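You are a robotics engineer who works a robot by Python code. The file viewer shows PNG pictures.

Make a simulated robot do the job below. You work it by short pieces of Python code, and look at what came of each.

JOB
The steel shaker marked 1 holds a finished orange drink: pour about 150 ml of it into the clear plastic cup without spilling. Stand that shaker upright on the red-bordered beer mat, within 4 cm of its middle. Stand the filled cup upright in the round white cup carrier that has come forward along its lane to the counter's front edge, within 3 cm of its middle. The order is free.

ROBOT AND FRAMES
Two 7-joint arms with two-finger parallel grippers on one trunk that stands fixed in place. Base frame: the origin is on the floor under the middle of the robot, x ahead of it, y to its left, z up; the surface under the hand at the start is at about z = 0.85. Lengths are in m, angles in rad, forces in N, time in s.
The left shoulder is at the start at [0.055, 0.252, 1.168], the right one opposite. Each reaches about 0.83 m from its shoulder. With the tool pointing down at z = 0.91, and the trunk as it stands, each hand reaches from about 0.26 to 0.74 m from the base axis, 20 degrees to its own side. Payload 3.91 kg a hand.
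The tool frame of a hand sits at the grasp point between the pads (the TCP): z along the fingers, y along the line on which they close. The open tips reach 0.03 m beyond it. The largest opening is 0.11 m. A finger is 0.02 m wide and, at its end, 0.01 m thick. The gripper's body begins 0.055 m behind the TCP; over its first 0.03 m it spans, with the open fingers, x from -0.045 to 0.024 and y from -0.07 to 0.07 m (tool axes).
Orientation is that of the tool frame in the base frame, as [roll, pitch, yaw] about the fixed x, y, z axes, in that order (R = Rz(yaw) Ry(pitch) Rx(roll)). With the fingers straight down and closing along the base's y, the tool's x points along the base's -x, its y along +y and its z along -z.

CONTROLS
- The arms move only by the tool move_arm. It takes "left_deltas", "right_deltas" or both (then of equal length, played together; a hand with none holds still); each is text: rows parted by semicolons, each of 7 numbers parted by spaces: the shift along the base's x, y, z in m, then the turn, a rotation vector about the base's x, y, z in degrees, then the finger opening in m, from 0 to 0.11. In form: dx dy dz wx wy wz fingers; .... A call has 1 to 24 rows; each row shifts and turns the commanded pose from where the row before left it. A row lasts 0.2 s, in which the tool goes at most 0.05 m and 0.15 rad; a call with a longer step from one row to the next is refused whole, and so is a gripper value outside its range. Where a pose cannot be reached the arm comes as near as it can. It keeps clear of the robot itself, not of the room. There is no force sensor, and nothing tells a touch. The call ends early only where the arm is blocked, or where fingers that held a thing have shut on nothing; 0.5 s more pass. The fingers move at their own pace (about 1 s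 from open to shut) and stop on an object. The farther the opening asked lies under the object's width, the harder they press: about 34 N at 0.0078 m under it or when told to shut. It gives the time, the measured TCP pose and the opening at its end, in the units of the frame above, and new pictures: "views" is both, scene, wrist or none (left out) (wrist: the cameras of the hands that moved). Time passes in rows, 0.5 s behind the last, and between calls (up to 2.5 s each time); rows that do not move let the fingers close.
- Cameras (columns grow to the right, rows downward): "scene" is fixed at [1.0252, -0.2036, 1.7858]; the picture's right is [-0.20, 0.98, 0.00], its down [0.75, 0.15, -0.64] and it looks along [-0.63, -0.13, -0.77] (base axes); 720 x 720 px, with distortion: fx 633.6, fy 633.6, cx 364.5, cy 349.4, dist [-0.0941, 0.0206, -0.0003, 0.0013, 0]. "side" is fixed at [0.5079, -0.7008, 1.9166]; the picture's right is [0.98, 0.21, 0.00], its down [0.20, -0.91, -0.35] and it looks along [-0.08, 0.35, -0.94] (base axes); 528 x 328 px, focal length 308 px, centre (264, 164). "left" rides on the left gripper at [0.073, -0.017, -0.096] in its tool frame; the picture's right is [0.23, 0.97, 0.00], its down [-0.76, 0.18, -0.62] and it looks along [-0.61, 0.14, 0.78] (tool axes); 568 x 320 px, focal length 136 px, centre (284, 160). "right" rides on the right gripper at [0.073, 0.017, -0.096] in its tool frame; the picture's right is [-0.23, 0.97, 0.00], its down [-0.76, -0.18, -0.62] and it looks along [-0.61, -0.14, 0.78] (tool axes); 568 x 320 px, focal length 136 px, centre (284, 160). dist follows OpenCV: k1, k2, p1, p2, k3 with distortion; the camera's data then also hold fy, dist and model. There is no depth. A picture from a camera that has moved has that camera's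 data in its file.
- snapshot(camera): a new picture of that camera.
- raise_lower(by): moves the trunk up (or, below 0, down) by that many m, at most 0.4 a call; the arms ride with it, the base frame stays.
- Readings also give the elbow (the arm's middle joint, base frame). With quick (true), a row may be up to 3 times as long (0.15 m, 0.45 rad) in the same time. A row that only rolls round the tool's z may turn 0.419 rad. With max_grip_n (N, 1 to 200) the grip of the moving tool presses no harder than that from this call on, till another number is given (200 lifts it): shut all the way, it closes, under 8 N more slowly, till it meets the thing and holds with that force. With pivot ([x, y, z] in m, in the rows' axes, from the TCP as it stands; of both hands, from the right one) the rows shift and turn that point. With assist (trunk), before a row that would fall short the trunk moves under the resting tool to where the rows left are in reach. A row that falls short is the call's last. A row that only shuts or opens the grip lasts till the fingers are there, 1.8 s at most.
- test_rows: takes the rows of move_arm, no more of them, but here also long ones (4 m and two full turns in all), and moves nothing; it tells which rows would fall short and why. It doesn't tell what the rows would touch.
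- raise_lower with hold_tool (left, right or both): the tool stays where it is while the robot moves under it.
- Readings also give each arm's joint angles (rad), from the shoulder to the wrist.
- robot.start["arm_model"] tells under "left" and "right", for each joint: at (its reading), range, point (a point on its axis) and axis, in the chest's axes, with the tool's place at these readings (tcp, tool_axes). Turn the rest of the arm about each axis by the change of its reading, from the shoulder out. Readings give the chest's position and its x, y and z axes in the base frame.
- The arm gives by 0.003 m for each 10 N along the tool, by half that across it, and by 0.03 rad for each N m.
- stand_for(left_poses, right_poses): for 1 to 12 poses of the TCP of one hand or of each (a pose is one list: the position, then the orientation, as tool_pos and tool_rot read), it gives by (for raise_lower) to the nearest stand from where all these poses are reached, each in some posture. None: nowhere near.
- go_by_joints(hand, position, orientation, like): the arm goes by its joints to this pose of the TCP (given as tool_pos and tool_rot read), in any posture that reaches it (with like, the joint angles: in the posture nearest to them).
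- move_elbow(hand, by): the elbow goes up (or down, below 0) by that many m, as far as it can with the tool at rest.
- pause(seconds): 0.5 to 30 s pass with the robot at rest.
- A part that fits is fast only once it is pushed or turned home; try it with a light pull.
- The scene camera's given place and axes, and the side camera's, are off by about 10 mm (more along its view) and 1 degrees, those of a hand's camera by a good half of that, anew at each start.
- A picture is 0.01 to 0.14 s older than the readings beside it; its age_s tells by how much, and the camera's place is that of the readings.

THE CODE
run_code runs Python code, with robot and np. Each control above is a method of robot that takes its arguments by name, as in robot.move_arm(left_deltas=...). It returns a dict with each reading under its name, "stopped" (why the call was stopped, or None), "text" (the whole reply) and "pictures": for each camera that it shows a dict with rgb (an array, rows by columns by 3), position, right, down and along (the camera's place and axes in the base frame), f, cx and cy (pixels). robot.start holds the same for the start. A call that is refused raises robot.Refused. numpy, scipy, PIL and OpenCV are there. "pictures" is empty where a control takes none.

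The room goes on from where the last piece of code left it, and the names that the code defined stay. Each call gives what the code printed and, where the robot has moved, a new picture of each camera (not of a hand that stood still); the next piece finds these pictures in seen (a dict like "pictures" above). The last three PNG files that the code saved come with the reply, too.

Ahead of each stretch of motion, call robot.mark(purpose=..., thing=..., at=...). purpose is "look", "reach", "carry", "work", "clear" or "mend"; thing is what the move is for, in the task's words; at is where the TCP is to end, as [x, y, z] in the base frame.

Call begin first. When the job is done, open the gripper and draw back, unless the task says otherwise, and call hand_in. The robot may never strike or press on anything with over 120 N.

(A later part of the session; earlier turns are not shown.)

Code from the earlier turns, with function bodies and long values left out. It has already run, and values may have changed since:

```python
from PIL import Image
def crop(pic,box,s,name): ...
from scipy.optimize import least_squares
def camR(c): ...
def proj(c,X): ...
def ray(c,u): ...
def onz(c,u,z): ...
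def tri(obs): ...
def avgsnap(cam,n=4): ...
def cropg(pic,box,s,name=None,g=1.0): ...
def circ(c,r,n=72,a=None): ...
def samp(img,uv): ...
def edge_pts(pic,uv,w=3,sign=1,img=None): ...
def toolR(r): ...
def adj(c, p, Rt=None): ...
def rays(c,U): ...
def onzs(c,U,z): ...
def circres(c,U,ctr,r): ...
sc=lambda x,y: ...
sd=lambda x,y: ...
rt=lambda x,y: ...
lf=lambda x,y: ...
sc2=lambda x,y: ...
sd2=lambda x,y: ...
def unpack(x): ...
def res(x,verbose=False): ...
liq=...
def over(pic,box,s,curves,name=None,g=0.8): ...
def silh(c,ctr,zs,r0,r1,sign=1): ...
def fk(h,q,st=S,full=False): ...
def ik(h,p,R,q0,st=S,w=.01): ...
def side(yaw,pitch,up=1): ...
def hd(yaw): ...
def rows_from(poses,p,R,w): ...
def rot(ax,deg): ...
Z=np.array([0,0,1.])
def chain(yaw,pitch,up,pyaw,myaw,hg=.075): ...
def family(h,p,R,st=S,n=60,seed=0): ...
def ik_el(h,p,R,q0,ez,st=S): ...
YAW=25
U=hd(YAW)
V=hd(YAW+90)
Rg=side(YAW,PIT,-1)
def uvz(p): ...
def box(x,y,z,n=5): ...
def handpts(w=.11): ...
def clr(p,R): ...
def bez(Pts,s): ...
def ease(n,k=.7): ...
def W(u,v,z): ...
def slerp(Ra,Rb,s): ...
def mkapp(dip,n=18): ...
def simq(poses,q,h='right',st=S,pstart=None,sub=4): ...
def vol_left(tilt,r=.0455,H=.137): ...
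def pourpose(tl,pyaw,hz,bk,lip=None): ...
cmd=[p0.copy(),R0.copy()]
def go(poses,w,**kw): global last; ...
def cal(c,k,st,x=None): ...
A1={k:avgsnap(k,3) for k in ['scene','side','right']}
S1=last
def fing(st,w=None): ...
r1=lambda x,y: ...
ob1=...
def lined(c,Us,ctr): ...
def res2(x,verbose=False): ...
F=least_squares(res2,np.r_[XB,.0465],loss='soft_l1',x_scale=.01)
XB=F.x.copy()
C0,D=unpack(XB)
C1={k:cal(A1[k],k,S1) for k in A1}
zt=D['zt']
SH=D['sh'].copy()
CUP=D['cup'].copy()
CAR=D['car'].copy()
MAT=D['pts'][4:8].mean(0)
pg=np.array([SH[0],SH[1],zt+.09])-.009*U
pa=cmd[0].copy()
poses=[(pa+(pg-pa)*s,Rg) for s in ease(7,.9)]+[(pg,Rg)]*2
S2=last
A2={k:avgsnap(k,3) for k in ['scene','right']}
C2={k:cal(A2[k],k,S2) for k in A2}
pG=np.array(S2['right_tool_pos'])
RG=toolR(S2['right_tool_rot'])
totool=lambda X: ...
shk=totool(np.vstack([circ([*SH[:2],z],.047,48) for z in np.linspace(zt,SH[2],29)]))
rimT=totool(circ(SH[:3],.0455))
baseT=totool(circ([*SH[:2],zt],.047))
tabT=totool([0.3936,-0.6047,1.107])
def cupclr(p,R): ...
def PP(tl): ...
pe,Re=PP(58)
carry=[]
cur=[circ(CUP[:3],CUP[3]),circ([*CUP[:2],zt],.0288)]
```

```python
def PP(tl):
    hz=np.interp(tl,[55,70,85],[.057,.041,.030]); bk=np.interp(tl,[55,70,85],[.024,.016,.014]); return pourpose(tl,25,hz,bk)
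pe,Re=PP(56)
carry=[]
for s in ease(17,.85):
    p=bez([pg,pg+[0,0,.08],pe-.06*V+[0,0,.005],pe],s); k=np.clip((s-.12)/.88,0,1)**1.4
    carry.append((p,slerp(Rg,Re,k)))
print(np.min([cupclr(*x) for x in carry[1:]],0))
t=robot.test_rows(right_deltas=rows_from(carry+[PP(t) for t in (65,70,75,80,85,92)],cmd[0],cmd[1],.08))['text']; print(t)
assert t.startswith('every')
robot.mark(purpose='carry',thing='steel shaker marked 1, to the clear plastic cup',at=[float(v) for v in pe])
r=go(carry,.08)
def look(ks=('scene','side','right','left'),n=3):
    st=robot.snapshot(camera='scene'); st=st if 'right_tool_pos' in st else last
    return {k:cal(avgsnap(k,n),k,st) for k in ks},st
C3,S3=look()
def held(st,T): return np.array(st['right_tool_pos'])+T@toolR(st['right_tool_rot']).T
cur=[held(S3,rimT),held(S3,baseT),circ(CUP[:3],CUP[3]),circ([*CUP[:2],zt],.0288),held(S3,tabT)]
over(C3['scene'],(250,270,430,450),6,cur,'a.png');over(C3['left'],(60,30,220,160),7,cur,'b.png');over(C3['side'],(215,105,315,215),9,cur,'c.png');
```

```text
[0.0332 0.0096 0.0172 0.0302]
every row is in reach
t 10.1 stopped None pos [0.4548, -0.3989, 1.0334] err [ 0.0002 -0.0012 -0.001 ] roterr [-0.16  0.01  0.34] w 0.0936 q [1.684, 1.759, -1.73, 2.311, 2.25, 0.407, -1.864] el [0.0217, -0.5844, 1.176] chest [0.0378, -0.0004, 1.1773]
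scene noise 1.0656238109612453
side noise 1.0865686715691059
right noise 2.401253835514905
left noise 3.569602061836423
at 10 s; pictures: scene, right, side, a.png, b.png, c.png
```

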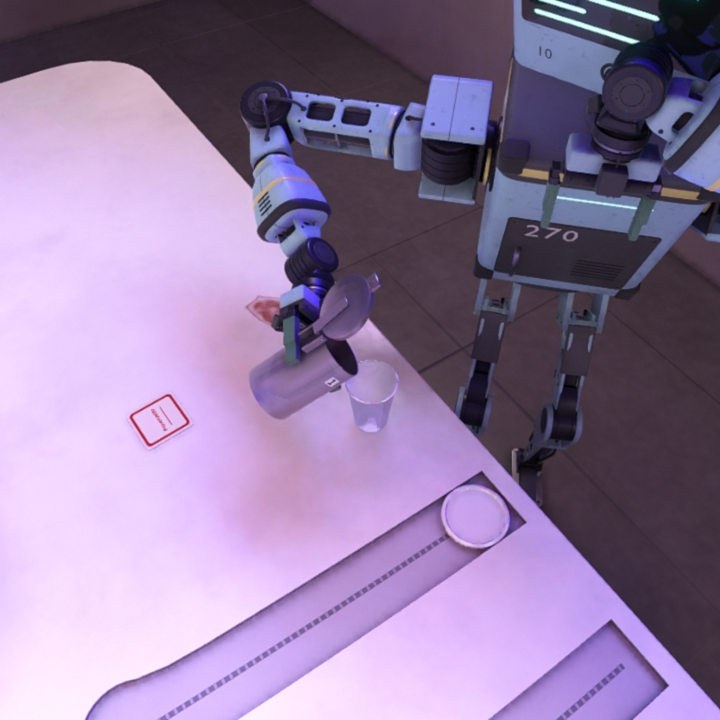

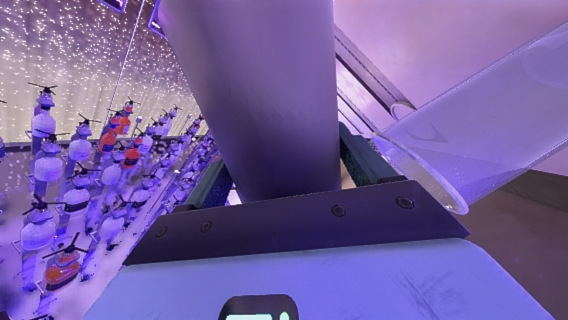

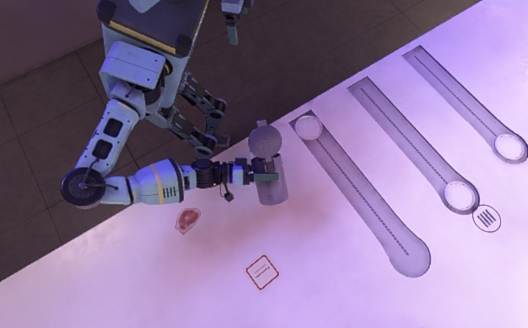

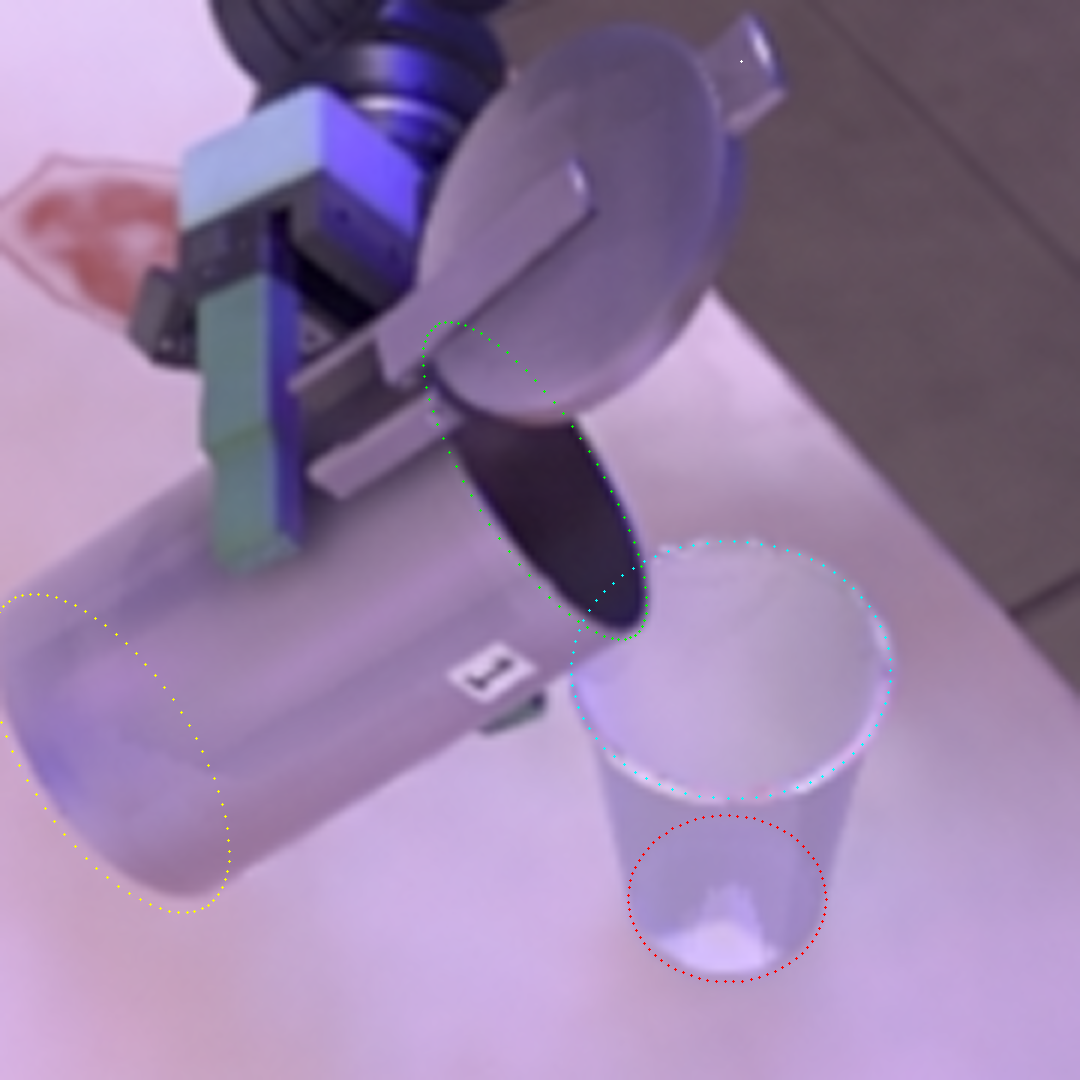

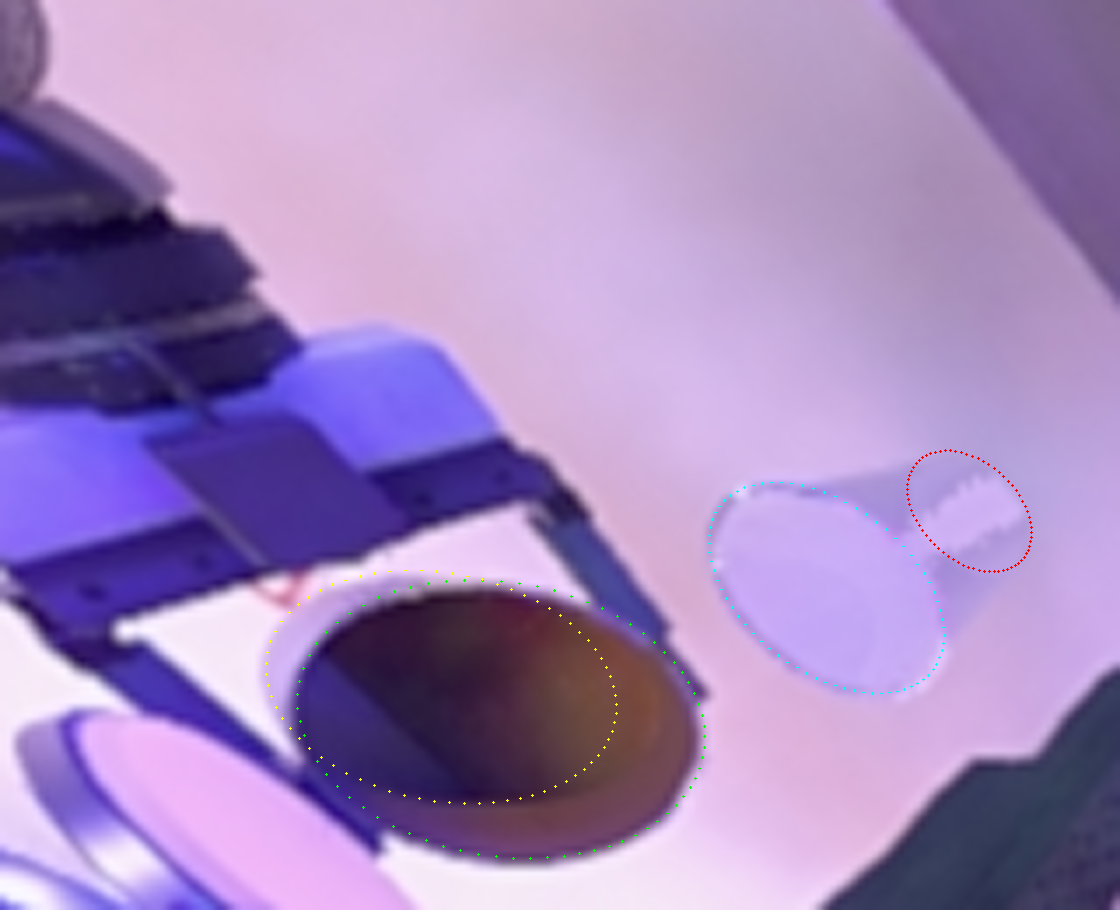

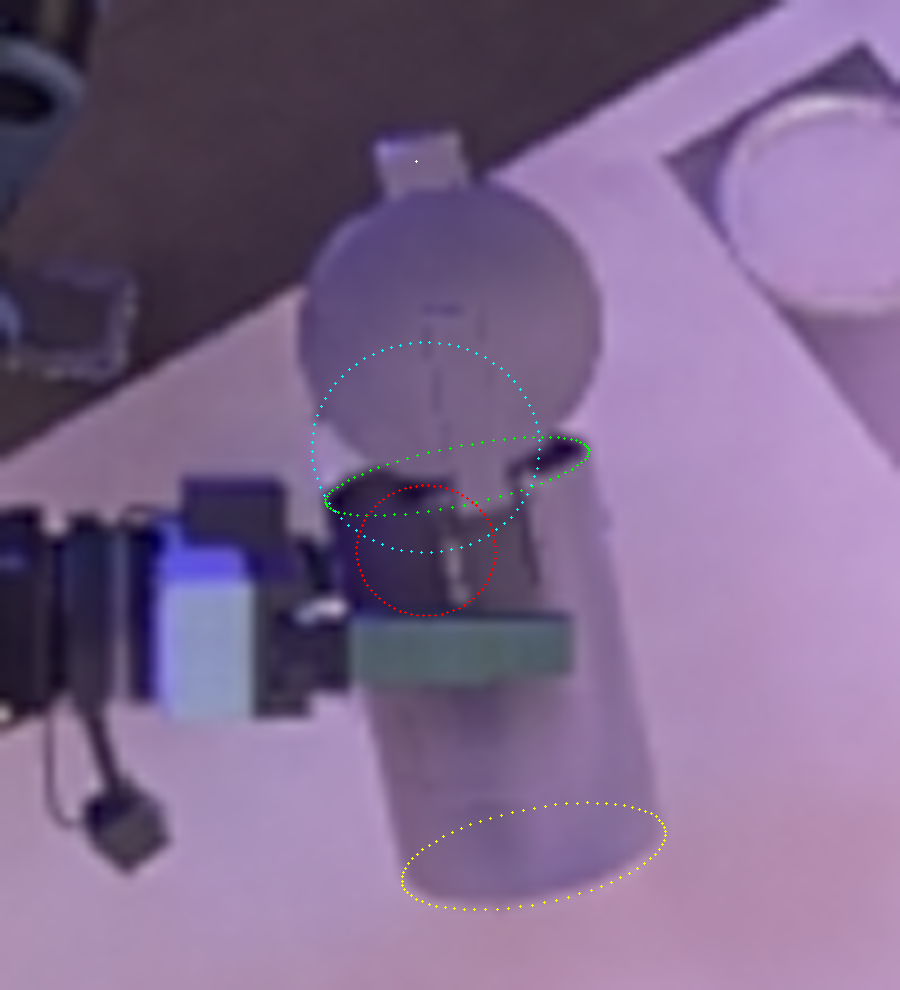

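```python
tls=[57.5,60,62.5,65,67,68.5,69.7,70.6]+list(np.linspace(71.3,79,14))
robot.mark(purpose='work',thing='pour the orange drink into the clear plastic cup',at=[float(v) for v in PP(84)[0]])
r=go([PP(t) for t in tls],.08,views='both'); PI=r['pictures']
cropg(PI['scene'],(290,300,430,450),7,'a.png',.8);
```

```text
t 14.8 stopped None pos [0.4473, -0.3827, 1.0375] err [ 0.0006 -0.002   0.0002] roterr [ 0.02  0.23 -0.03] w 0.0936 q [1.588, 1.735, -1.7, 2.374, 2.211, 0.581, -2.26] el [0.0339, -0.5855, 1.1741] chest [0.0377, -0.0003, 1.1773]
at 15 s; pictures: scene, right, side, a.png
```

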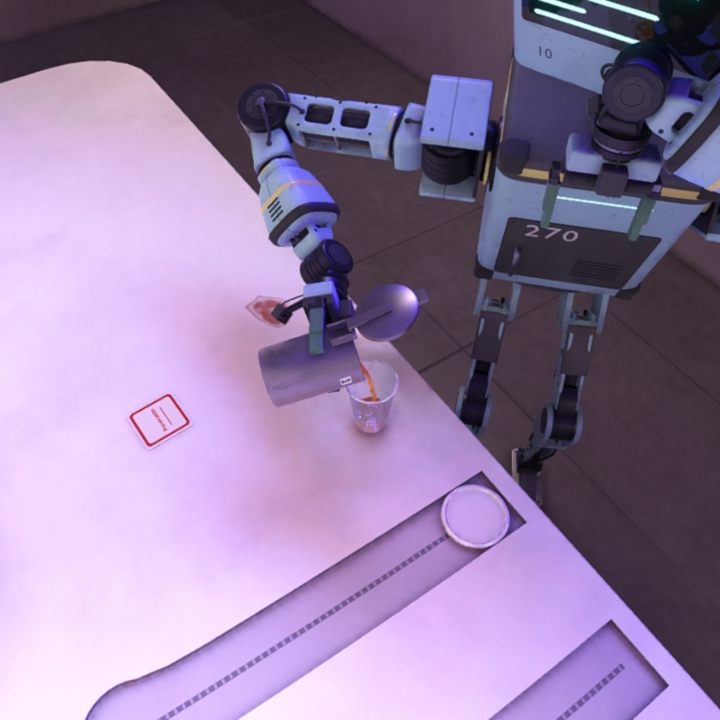

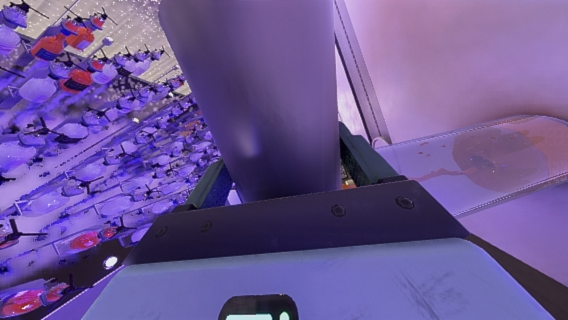

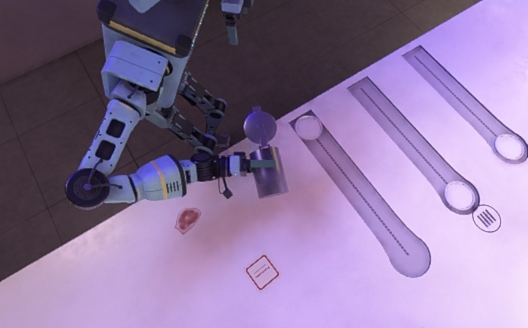

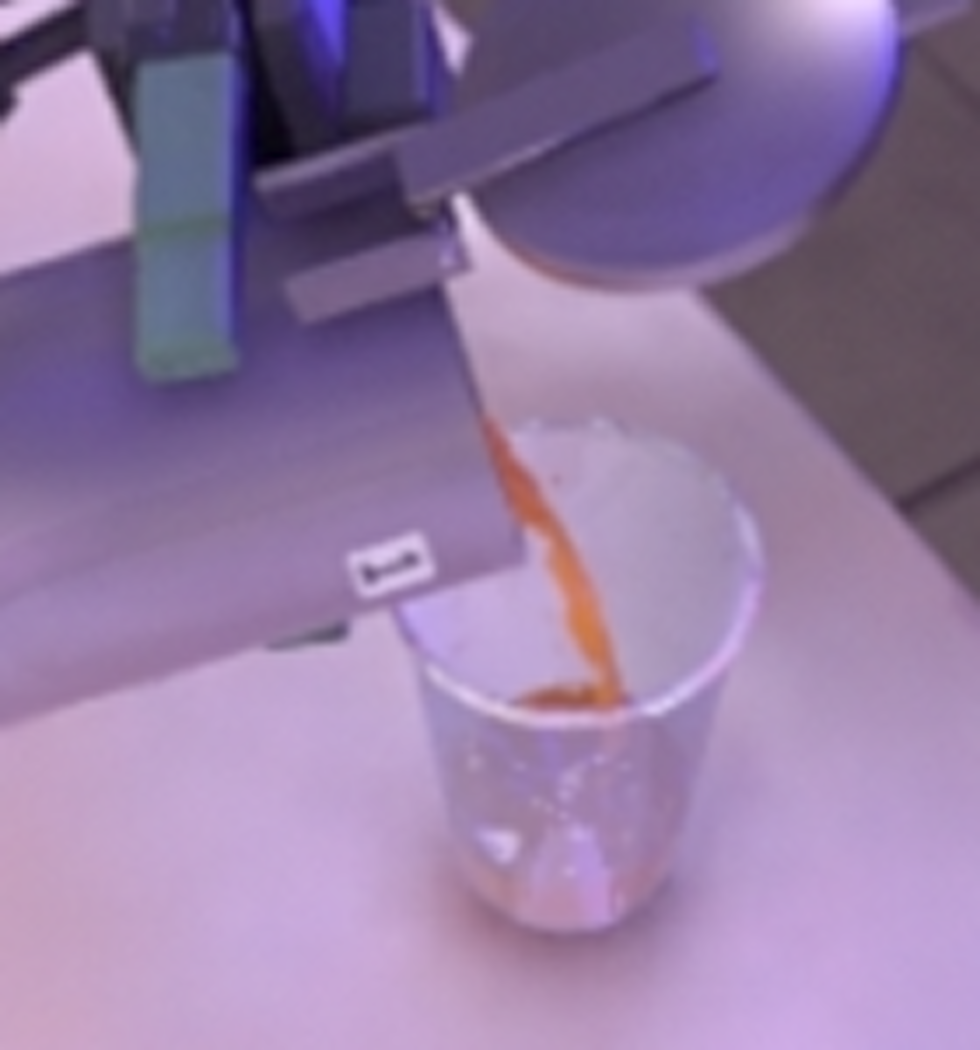

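```python
C4,S4=look(('scene','right','left'),3); print(S4.get('time'))
rin=lambda h:.0275+.113*h
def vcup(h,hb=.003): hh=np.linspace(hb,h,200); return np.trapezoid(np.pi*rin(hh)**2,hh)*1e6
print([(h,round(vcup(h/1000))) for h in range(15,66,5)])
def lev(h,c=None): c=CUP if c is None else c; return circ([c[0],c[1],zt+h],rin(h),90)
def enh(c,k=3):
    d=dict(c); a=c.get('rgbf',c['rgb']).astype(float); o=(a[...,0]-a[...,2])/(a.sum(2)+1); d['rgbf']=np.repeat(np.clip(128+o*k*400,0,255)[...,None],3,2); return d
cur=[lev(.02),lev(.03),lev(.04),lev(0)]
Image.fromarray(np.vstack([over(C4['right'],(400,100,568,215),6,[]),over(enh(C4['right']),(400,100,568,215),6,cur)])).save('a.png')
Image.fromarray(np.hstack([over(C4['scene'],(335,350,410,445),9,[]),over(enh(C4['scene']),(335,350,410,445),9,cur)])).save('b.png')
over(C4['left'],(110,70,220,160),9,[],'c.png');
```

```text
scene noise 1.333804569037247
right noise 2.652538801438367
left noise 4.496923879776724
14.8
[(15, 31), (20, 44), (25, 58), (30, 73), (35, 88), (40, 104), (45, 121), (50, 138), (55, 155), (60, 173), (65, 192)]
at 20 s; pictures: a.png, b.png, c.png
```

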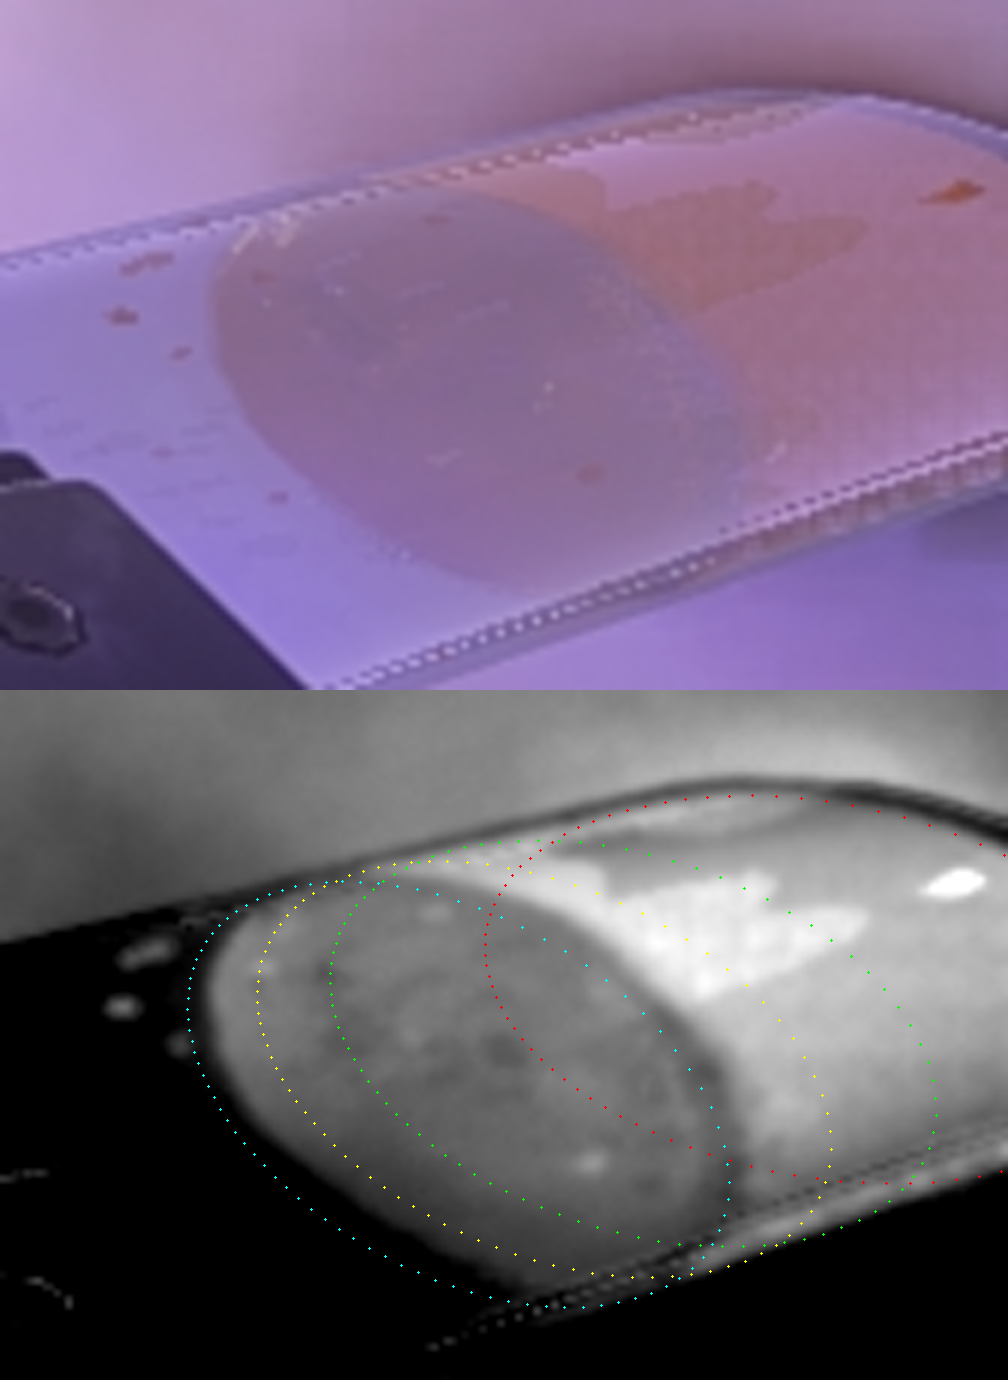

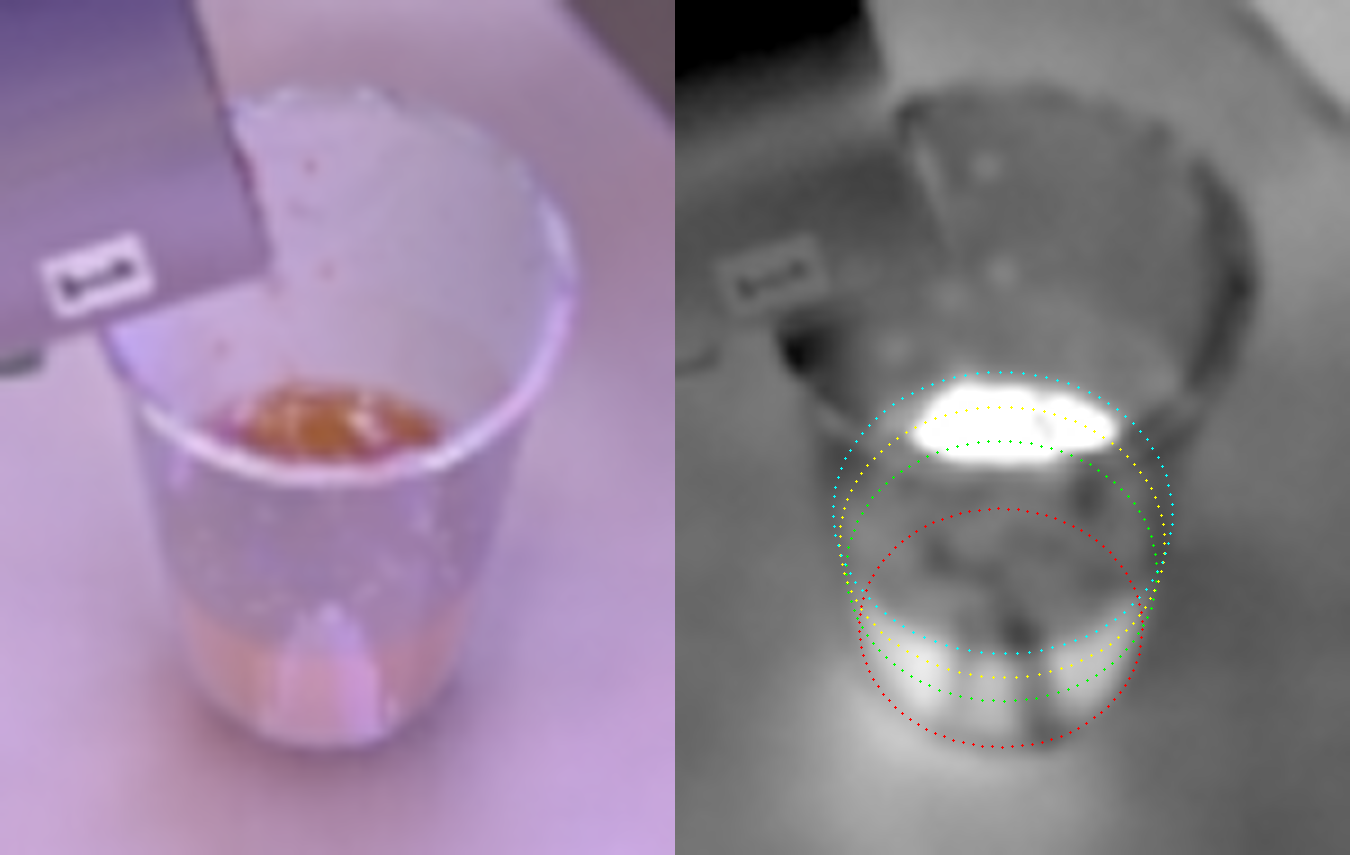

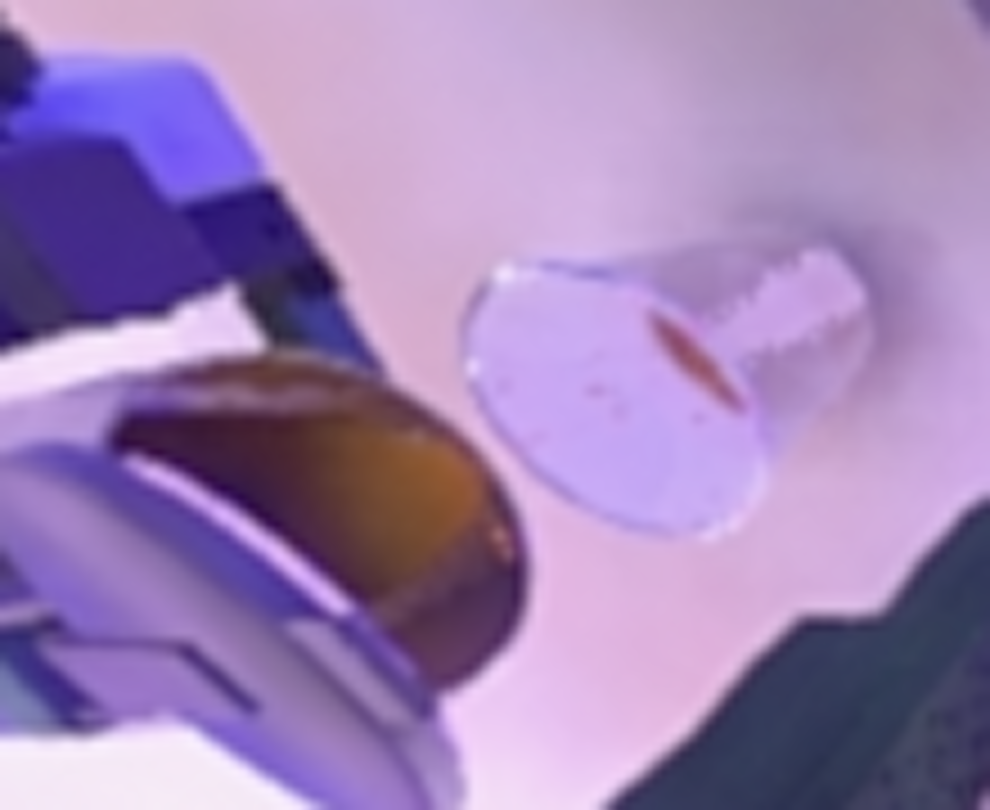

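```python
q4=lambda x,y:(400+x/6,100+y/6)
top=[q4(210,310),q4(222,262),q4(225,385),q4(275,455),q4(350,520),q4(440,568),q4(520,594),q4(440,187),q4(540,207),q4(620,255),q4(690,330),q4(740,420),q4(748,480)]
bot=[q4(760,102),q4(850,98),q4(930,118),q4(1000,155)]
obot=[q4(760,88),q4(850,92),q4(930,106),q4(1000,130)]
isil=[q4(420,172),q4(560,141),q4(680,114),q4(640,600),q4(800,546),q4(990,480)]
osil=[q4(10,252),q4(200,208),q4(400,162),q4(600,116),q4(440,683),q4(600,628),q4(800,560),q4(990,495)]
c=C4['right']
print('inner',lined(c,isil,CUP)); print('outer',lined(c,osil,CUP))
def fr(x):
    ctr=x[:2]; zb,zl,r0,k,wall=x[2:]
    ri,zi=lined(c,isil,ctr); ro,zo=lined(c,osil,ctr)
    def cone(Us,rr):
        Dd=rays(c,Us); o=np.array(c['position']); t=np.linspace(0,.3,3000); X=o+Dd[:,None]*t[None,:,None]
        return (np.linalg.norm(X[...,:2]-ctr,axis=2)-(rr+k*(X[...,2]-zb))).min(1)
    return np.r_[circres(c,top,[*ctr,zl],r0+k*(zl-zb)),circres(c,bot,[*ctr,zb],r0)/1.5,cone(isil,r0)/.0006,cone(osil,r0+wall)/.0006,(ctr-CUP[:2])/.0007]
f=least_squares(fr,[*CUP[:2],.855,.891,.0275,.113,.001],x_scale=.001); print(f.x,f.fun.round(1))
zb,zl,r0,k=f.x[2:6]; vv=lambda h:np.pi*h*(r0*r0+r0*k*h+k*k*h*h/3)*1e6; print('vol',vv(zl-zb),[(h,round(vv(zt+h/1000-zb))) for h in (50,52,54,56)])
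ax=toolR(S4['right_tool_rot'])@RG.T@Z; print('tilt',np.degrees(np.arccos(ax[2])))
print([(t,round(vol_left(79)-vol_left(t))) for t in (82,83,83.5,84,84.5,85,86)])
```

```text
inner (array([0.0296, 0.0276, 0.0261, 0.0312, 0.0293, 0.0271]), array([0.8752, 0.8589, 0.8457, 0.8905, 0.873 , 0.8532]))
outer (array([0.0378, 0.0348, 0.0319, 0.0292, 0.0352, 0.0332, 0.0307, 0.0286]), array([0.9286, 0.9023, 0.877 , 0.8537, 0.915 , 0.8964, 0.8746, 0.8549]))
[ 0.4257 -0.3137  0.8501  0.8895  0.0266  0.1204  0.0014] [-0.3  0.  -0.8 -0.3 -0.1  0.1 -0.1 -0.7 -2.4 -1.9 -0.1  0.9  1.3  0.1
 -0.9 -0.5  0.8 -0.9 -1.  -0.9  0.1  0.4  0.6 -0.2  0.   0.2  0.3 -0.4
 -0.3  0.1  0.3  0.6 -0.2]
vol 103.87701747897701 [(50, 147), (52, 154), (54, 161), (56, 168)]
tilt 78.93912631629875
[(82, 33), (83, 43), (83.5, 48), (84, 53), (84.5, 57), (85, 61), (86, 69)]
at 20 s; pictures: none, as the robot has not moved
```

```python
r=go([PP(t) for t in list(np.linspace(79.5,83.7,9))+[83.7]*5],.08)
```

```text
t 25.5 stopped None pos [0.4447, -0.3778, 1.0394] err [-0.0004 -0.0005  0.0011] roterr [-0.18  0.15 -0.03] w 0.0936 q [1.569, 1.724, -1.698, 2.382, 2.187, 0.616, -2.334] el [0.0306, -0.5873, 1.1751] chest [0.0376, -0.0003, 1.1773]
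at 26 s; pictures: scene, right, side
```

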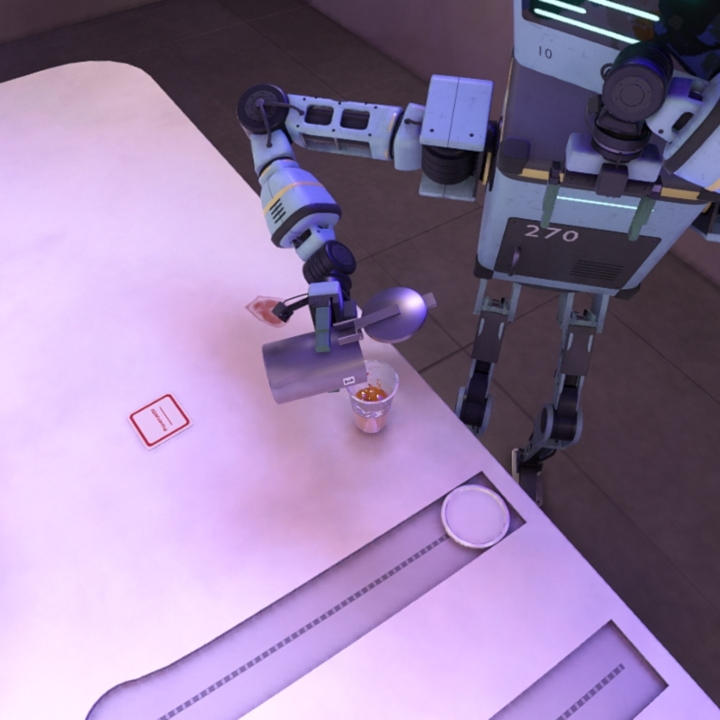

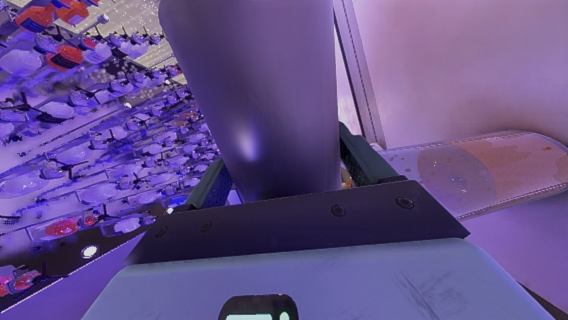

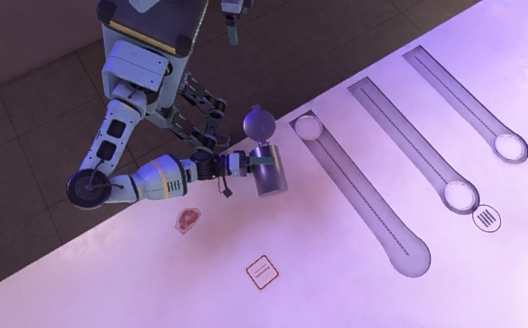

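```python
C5,S5=look(('scene','right'),2)
rin=lambda h:.0269+.12*h
cur=[lev(.045),lev(.05),lev(.055),lev(0)]
Image.fromarray(np.vstack([over(C5['right'],(400,100,568,215),6,[]),over(enh(C5['right']),(400,100,568,215),6,cur)])).save('a.png')
Image.fromarray(np.hstack([over(C5['scene'],(335,350,410,445),9,[]),over(enh(C5['scene']),(335,350,410,445),9,cur)])).save('b.png')
```

```text
scene noise 1.8636656159735956
right noise 4.854769329491655
at 29 s; pictures: a.png, b.png
```

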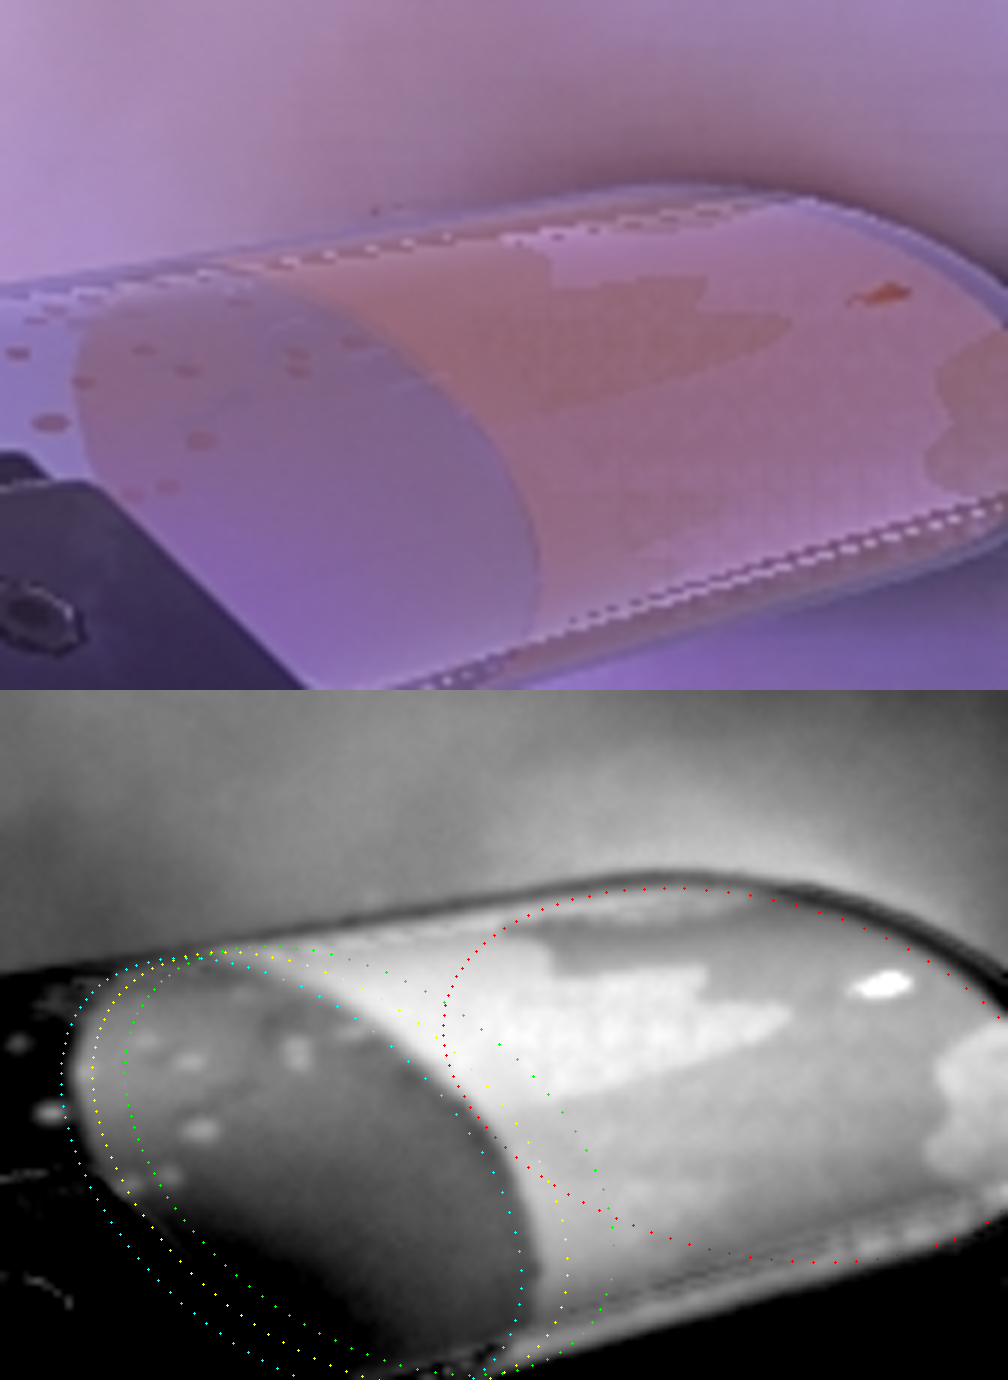

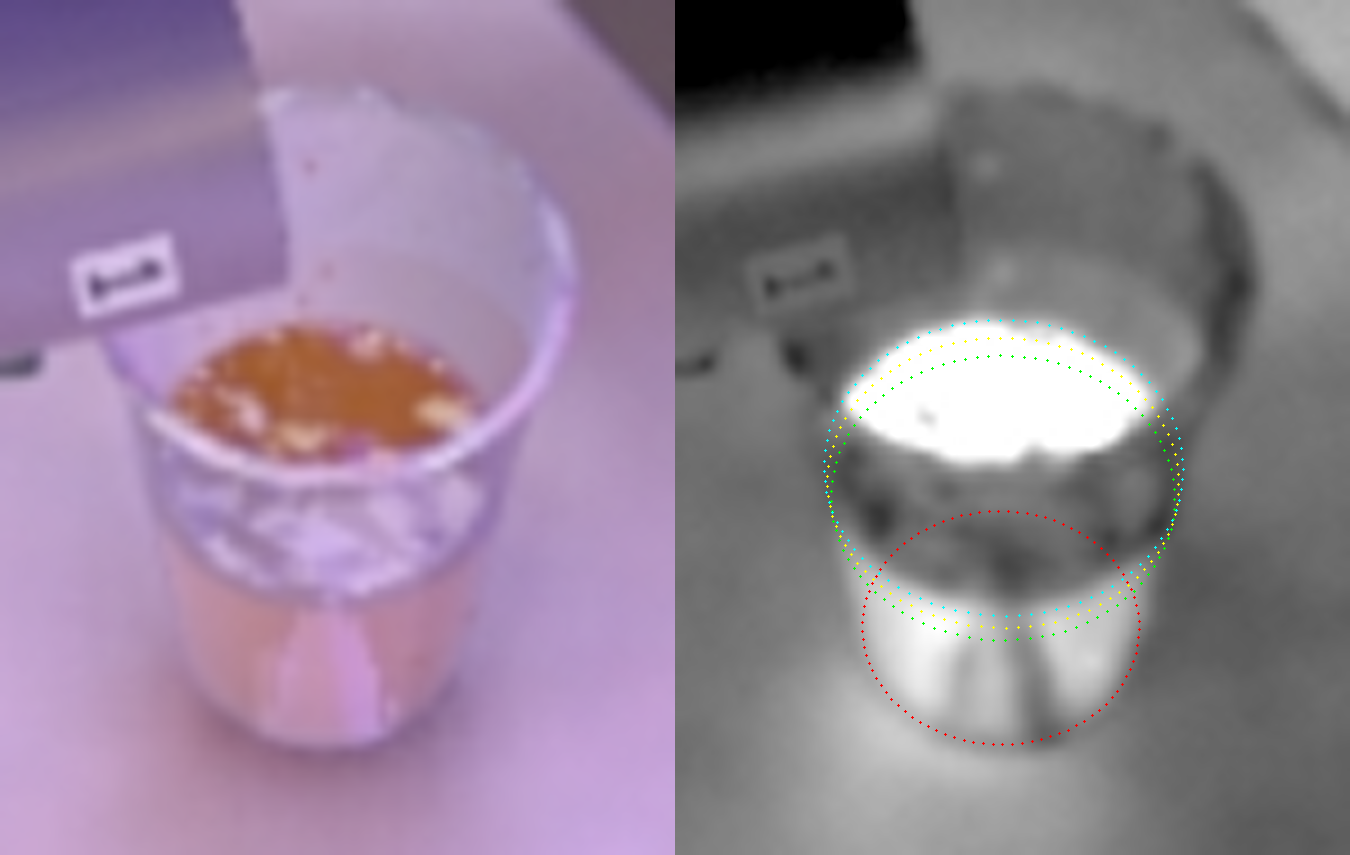

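```python
BASE=totool([*SH[:2],zt])[0]
def matpath(myaw):
    Rm=rot(Z,myaw-YAW)@Rg; pm=np.array([*MAT,zt+.0018])-Rm@BASE
    ps,Rs=PP(62); L=[PP(t) for t in (82,78,73,67.5,62)]
    n=19; t=np.arange(1,n+1)/n; ss=.25*(2*t-t*t)+.75*(3*t*t-2*t**3)
    for s,tt in zip(ss,t):
        p=bez([ps,ps-.07*V+.01*Z,pm+[0,0,.075],pm+.004*Z],s); k=min(1,tt/.8); k=k*(2-k)*.4+.6*(k+k*k-k**3)
        L.append((p,rot(Z,(myaw-YAW)*min(1,s/.95))@rot(U,-62*(1-k))@Rg))
    return L,pm,Rm
for myaw,cyaw in ((0,25),(-10,15),(10,35)):
    L,pm,Rm=matpath(myaw); Rc=side(cyaw,20,-1); pc=np.array([*CUP[:2],zt+.088])-.006*hd(cyaw); pk=pc+[*(CAR[:2]-CUP[:2]),-.008]
    rest=[(pm,Rm),(pm-.1*Rm[:,2],Rm),(pc-.11*Rc[:,2],Rc),(pc,Rc),(pc+.03*Z,Rc),(pk+.03*Z,Rc),(pk,Rc),(pk-.12*Rc[:,2]+.03*Z,Rc)]
    print(myaw,cyaw,pm); print(simq(L[2::3]+rest,np.array(last['right_joint angles']),st=last,sub=5).round(2))
    print(robot.test_rows(right_deltas=rows_from(L[1::2]+rest,cmd[0],cmd[1],.08))['text'])
L,pm,Rm=matpath(0)
for p,R in L: print(p,cupclr(p,R),round(np.degrees(np.arccos(min(1,(R@Rg.T)[2,2])))))
```

```text
0 25 [ 0.4937 -0.679   0.9466]
[[ 1.59  1.74 -1.7   2.36  2.22  0.56 -2.16  0.    0.03 -0.59  1.18]
 [ 1.64  1.76 -1.69  2.32  2.29  0.44 -1.9   0.    0.02 -0.58  1.18]
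 [ 1.72  1.79 -1.71  2.22  2.32  0.29 -1.58  0.    0.01 -0.58  1.18]
 [ 2.18  1.84 -2.05  2.02  2.08  0.05 -1.09  0.   -0.   -0.58  1.14]
 [ 2.74  1.93 -2.42  1.75  2.27 -0.22 -1.17  0.   -0.   -0.57  1.09]
 [ 2.83  1.88 -2.57  1.53  2.75 -0.27 -1.5   0.    0.02 -0.57  1.09]
 [ 2.79  1.88 -2.57  1.5   2.86 -0.23 -1.56  0.05  0.01 -0.57  1.09]
 [ 2.78  1.9  -2.57  1.51  2.86 -0.23 -1.57  0.07  0.01 -0.57  1.09]
 [ 2.78  1.9  -2.57  1.51  2.86 -0.23 -1.57  0.08  0.01 -0.57  1.09]
 [ 2.52  2.1  -2.27  1.64  2.8  -0.34 -1.58  0.   -0.06 -0.55  1.08]
 [ 1.96  2.12 -2.15  2.51  2.66  0.03 -1.57  0.02 -0.1  -0.55  1.16]
 [ 2.14  1.62 -2.39  2.38  2.51  0.42 -1.29  0.    0.06 -0.59  1.15]
 [ 2.12  1.68 -2.26  2.43  2.81  0.38 -1.54  0.    0.05 -0.59  1.15]
 [ 2.36  0.48 -2.57  2.07  2.86  0.94 -0.74  0.02  0.35 -0.39  1.26]
 [ 2.29  0.46 -2.57  2.03  2.84  0.97 -0.73  0.    0.36 -0.38  1.24]
 [ 2.45  0.84 -2.57  2.48  2.86  1.04 -1.03  0.01  0.28 -0.49  1.25]]
right hand would fall short: row 15, 18, 20 (row 15: joint 4 at its end (1 is at the shoulder); short by 0.013 m and 0.017 rad; another posture of the arm reaches the last pose; with assist the robot looks for a place from which the rows are in reach)
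-10 15 [ 0.4937 -0.6773  0.9466]
[[ 1.59  1.74 -1.7   2.36  2.22  0.56 -2.16  0.    0.03 -0.59  1.18]
 [ 1.63  1.76 -1.69  2.32  2.3   0.44 -1.91  0.    0.02 -0.58  1.18]
 [ 1.69  1.78 -1.68  2.24  2.41  0.34 -1.66  0.    0.02 -0.58  1.18]
 [ 1.86  1.81 -1.81  2.06  2.34  0.2  -1.28  0.    0.01 -0.58  1.17]
 [ 2.37  1.84 -2.21  1.82  2.16  0.04 -0.93  0.    0.   -0.58  1.13]
 [ 2.77  1.89 -2.53  1.64  2.2  -0.04 -0.91  0.    0.01 -0.57  1.09]
 [ 2.59  1.76 -2.57  1.57  1.76  0.19 -0.28  0.    0.03 -0.58  1.12]
 [ 2.5   1.7  -2.57  1.54  1.73  0.28 -0.2   0.    0.04 -0.58  1.13]
 [ 2.47  1.69 -2.57  1.53  1.73  0.3  -0.18  0.    0.05 -0.58  1.14]
 [ 2.32  2.07 -2.23  1.83  1.57  0.1  -0.25  0.   -0.07 -0.56  1.11]
 [ 1.63  1.95 -2.05  2.51  2.02  0.43 -0.89  0.13 -0.04 -0.57  1.19]
 [ 1.58  1.55 -1.88  2.45  2.61  0.72 -1.33  0.    0.09 -0.58  1.15]
 [ 1.63  1.6  -1.83  2.51  2.77  0.69 -1.44  0.    0.07 -0.59  1.16]
 [ 1.76  0.75 -1.9   2.08  2.86  1.08 -1.32  0.12  0.31 -0.46  1.1 ]
 [ 1.5   0.74 -1.65  2.03  2.86  1.05 -1.51  0.08  0.29 -0.46  1.05]
 [ 1.79  0.93 -1.96  2.51  2.86  1.34 -1.41  0.1   0.27 -0.5   1.12]]
right hand would fall short: row 15, 16, 18, 19, 20 (row 15: joint 4 at its end (1 is at the shoulder); short by 0.076 m and 0.105 rad; the last pose is in reach with the trunk moved by 0.05 m; with assist the robot looks for a place from which the rows are in reach)
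10 35 [ 0.4939 -0.6806  0.9466]
[[ 1.59  1.74 -1.7   2.36  2.22  0.56 -2.16  0.    0.03 -0.59  1.18]
 [ 1.64  1.76 -1.69  2.32  2.28  0.43 -1.88  0.    0.02 -0.58  1.18]
 [ 1.77  1.79 -1.75  2.2   2.21  0.25 -1.48  0.    0.01 -0.58  1.17]
 [ 2.58  1.92 -2.32  1.97  2.11 -0.16 -1.21  0.   -0.01 -0.57  1.1 ]
 [ 2.9   1.96 -2.49  1.66  2.35 -0.42 -1.31  0.    0.01 -0.57  1.07]
 [ 2.82  1.84 -2.57  1.43  2.86 -0.48 -1.61  0.02  0.03 -0.58  1.1 ]
 [ 2.81  1.86 -2.57  1.4   2.86 -0.48 -1.59  0.08  0.02 -0.58  1.09]
 [ 2.8   1.87 -2.57  1.41  2.86 -0.47 -1.6   0.1   0.02 -0.57  1.09]
 [ 2.8   1.88 -2.57  1.41  2.86 -0.47 -1.61  0.11  0.02 -0.57  1.09]
 [ 2.64  2.04 -2.33  1.4   2.8  -0.66 -1.62  0.   -0.03 -0.56  1.07]
 [ 2.04  2.11 -2.11  2.39  2.52 -0.26 -1.42  0.   -0.09 -0.55  1.14]
 [ 2.38  1.67 -2.57  2.29  2.27  0.13 -1.1   0.    0.05 -0.59  1.14]
 [ 1.98  1.69 -2.08  2.34  2.68  0.1  -1.44  0.    0.04 -0.59  1.15]
 [ 2.1   0.78 -2.18  2.03  2.86  0.62 -1.18  0.    0.31 -0.47  1.18]
 [ 2.01  0.77 -2.16  1.98  2.77  0.62 -1.15  0.    0.31 -0.47  1.16]
 [ 2.35  1.11 -2.4   2.4   2.86  0.62 -1.28  0.    0.22 -0.54  1.21]]
every row is in reach
[ 0.4457 -0.3785  1.038 ] [0.0259 0.1251 0.0104 0.114 ] 82
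[ 0.447  -0.3814  1.0371] [0.0264 0.1185 0.0104 0.1131] 78
[ 0.4486 -0.3847  1.0358] [0.027  0.1105 0.0107 0.1123] 73
[ 0.4504 -0.3887  1.0349] [0.0283 0.1028 0.0126 0.1126] 67
[ 0.4526 -0.3933  1.0348] [0.0308 0.0967 0.0153 0.1129] 62
[ 0.4553 -0.3998  1.0356] [0.0355 0.0921 0.0194 0.1097] 56
[ 0.4588 -0.4096  1.0364] [0.0425 0.0883 0.0263 0.1071] 50
[ 0.4627 -0.4232  1.0369] [0.0526 0.0852 0.0362 0.105 ] 45
[ 0.4668 -0.4407  1.0368] [0.0661 0.0826 0.0498 0.1032] 39
[ 0.471  -0.4621  1.036 ] [0.0834 0.0802 0.0671 0.1013] 33
[ 0.4751 -0.4867  1.034 ] [0.1042 0.0777 0.0878 0.0992] 28
[ 0.4789 -0.5137  1.0309] [0.1278 0.0749 0.1113 0.0966] 23
[ 0.4823 -0.5419  1.0265] [0.153  0.0715 0.1364 0.0932] 18
[ 0.4852 -0.5698  1.0208] [0.1785 0.0673 0.1607 0.0889] 14
[ 0.4877 -0.5961  1.0139] [0.2028 0.0622 0.183  0.0836] 10
[ 0.4896 -0.6197  1.0059] [0.2247 0.0561 0.2027 0.0773] 7
[ 0.4911 -0.6394  0.9971] [0.2433 0.0492 0.2194 0.0701] 4
[ 0.4922 -0.6549  0.9879] [0.2581 0.0415 0.2322 0.0621] 2
[ 0.4929 -0.666   0.9786] [0.2688 0.0333 0.2413 0.0538] 1
[ 0.4933 -0.6731  0.9698] [0.2759 0.0249 0.2469 0.0454] 0
[ 0.4936 -0.6769  0.9621] [0.2798 0.0172 0.2496 0.0377] 0
[ 0.4936 -0.6785  0.956 ] [0.2814 0.011  0.251  0.0316] 0
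[ 0.4937 -0.6789  0.952 ] [0.2818 0.007  0.2514 0.0276] 0
[ 0.4937 -0.679   0.9506] [0.2819 0.0056 0.2514 0.0262] 0
at 33 s; pictures: scene, side
```

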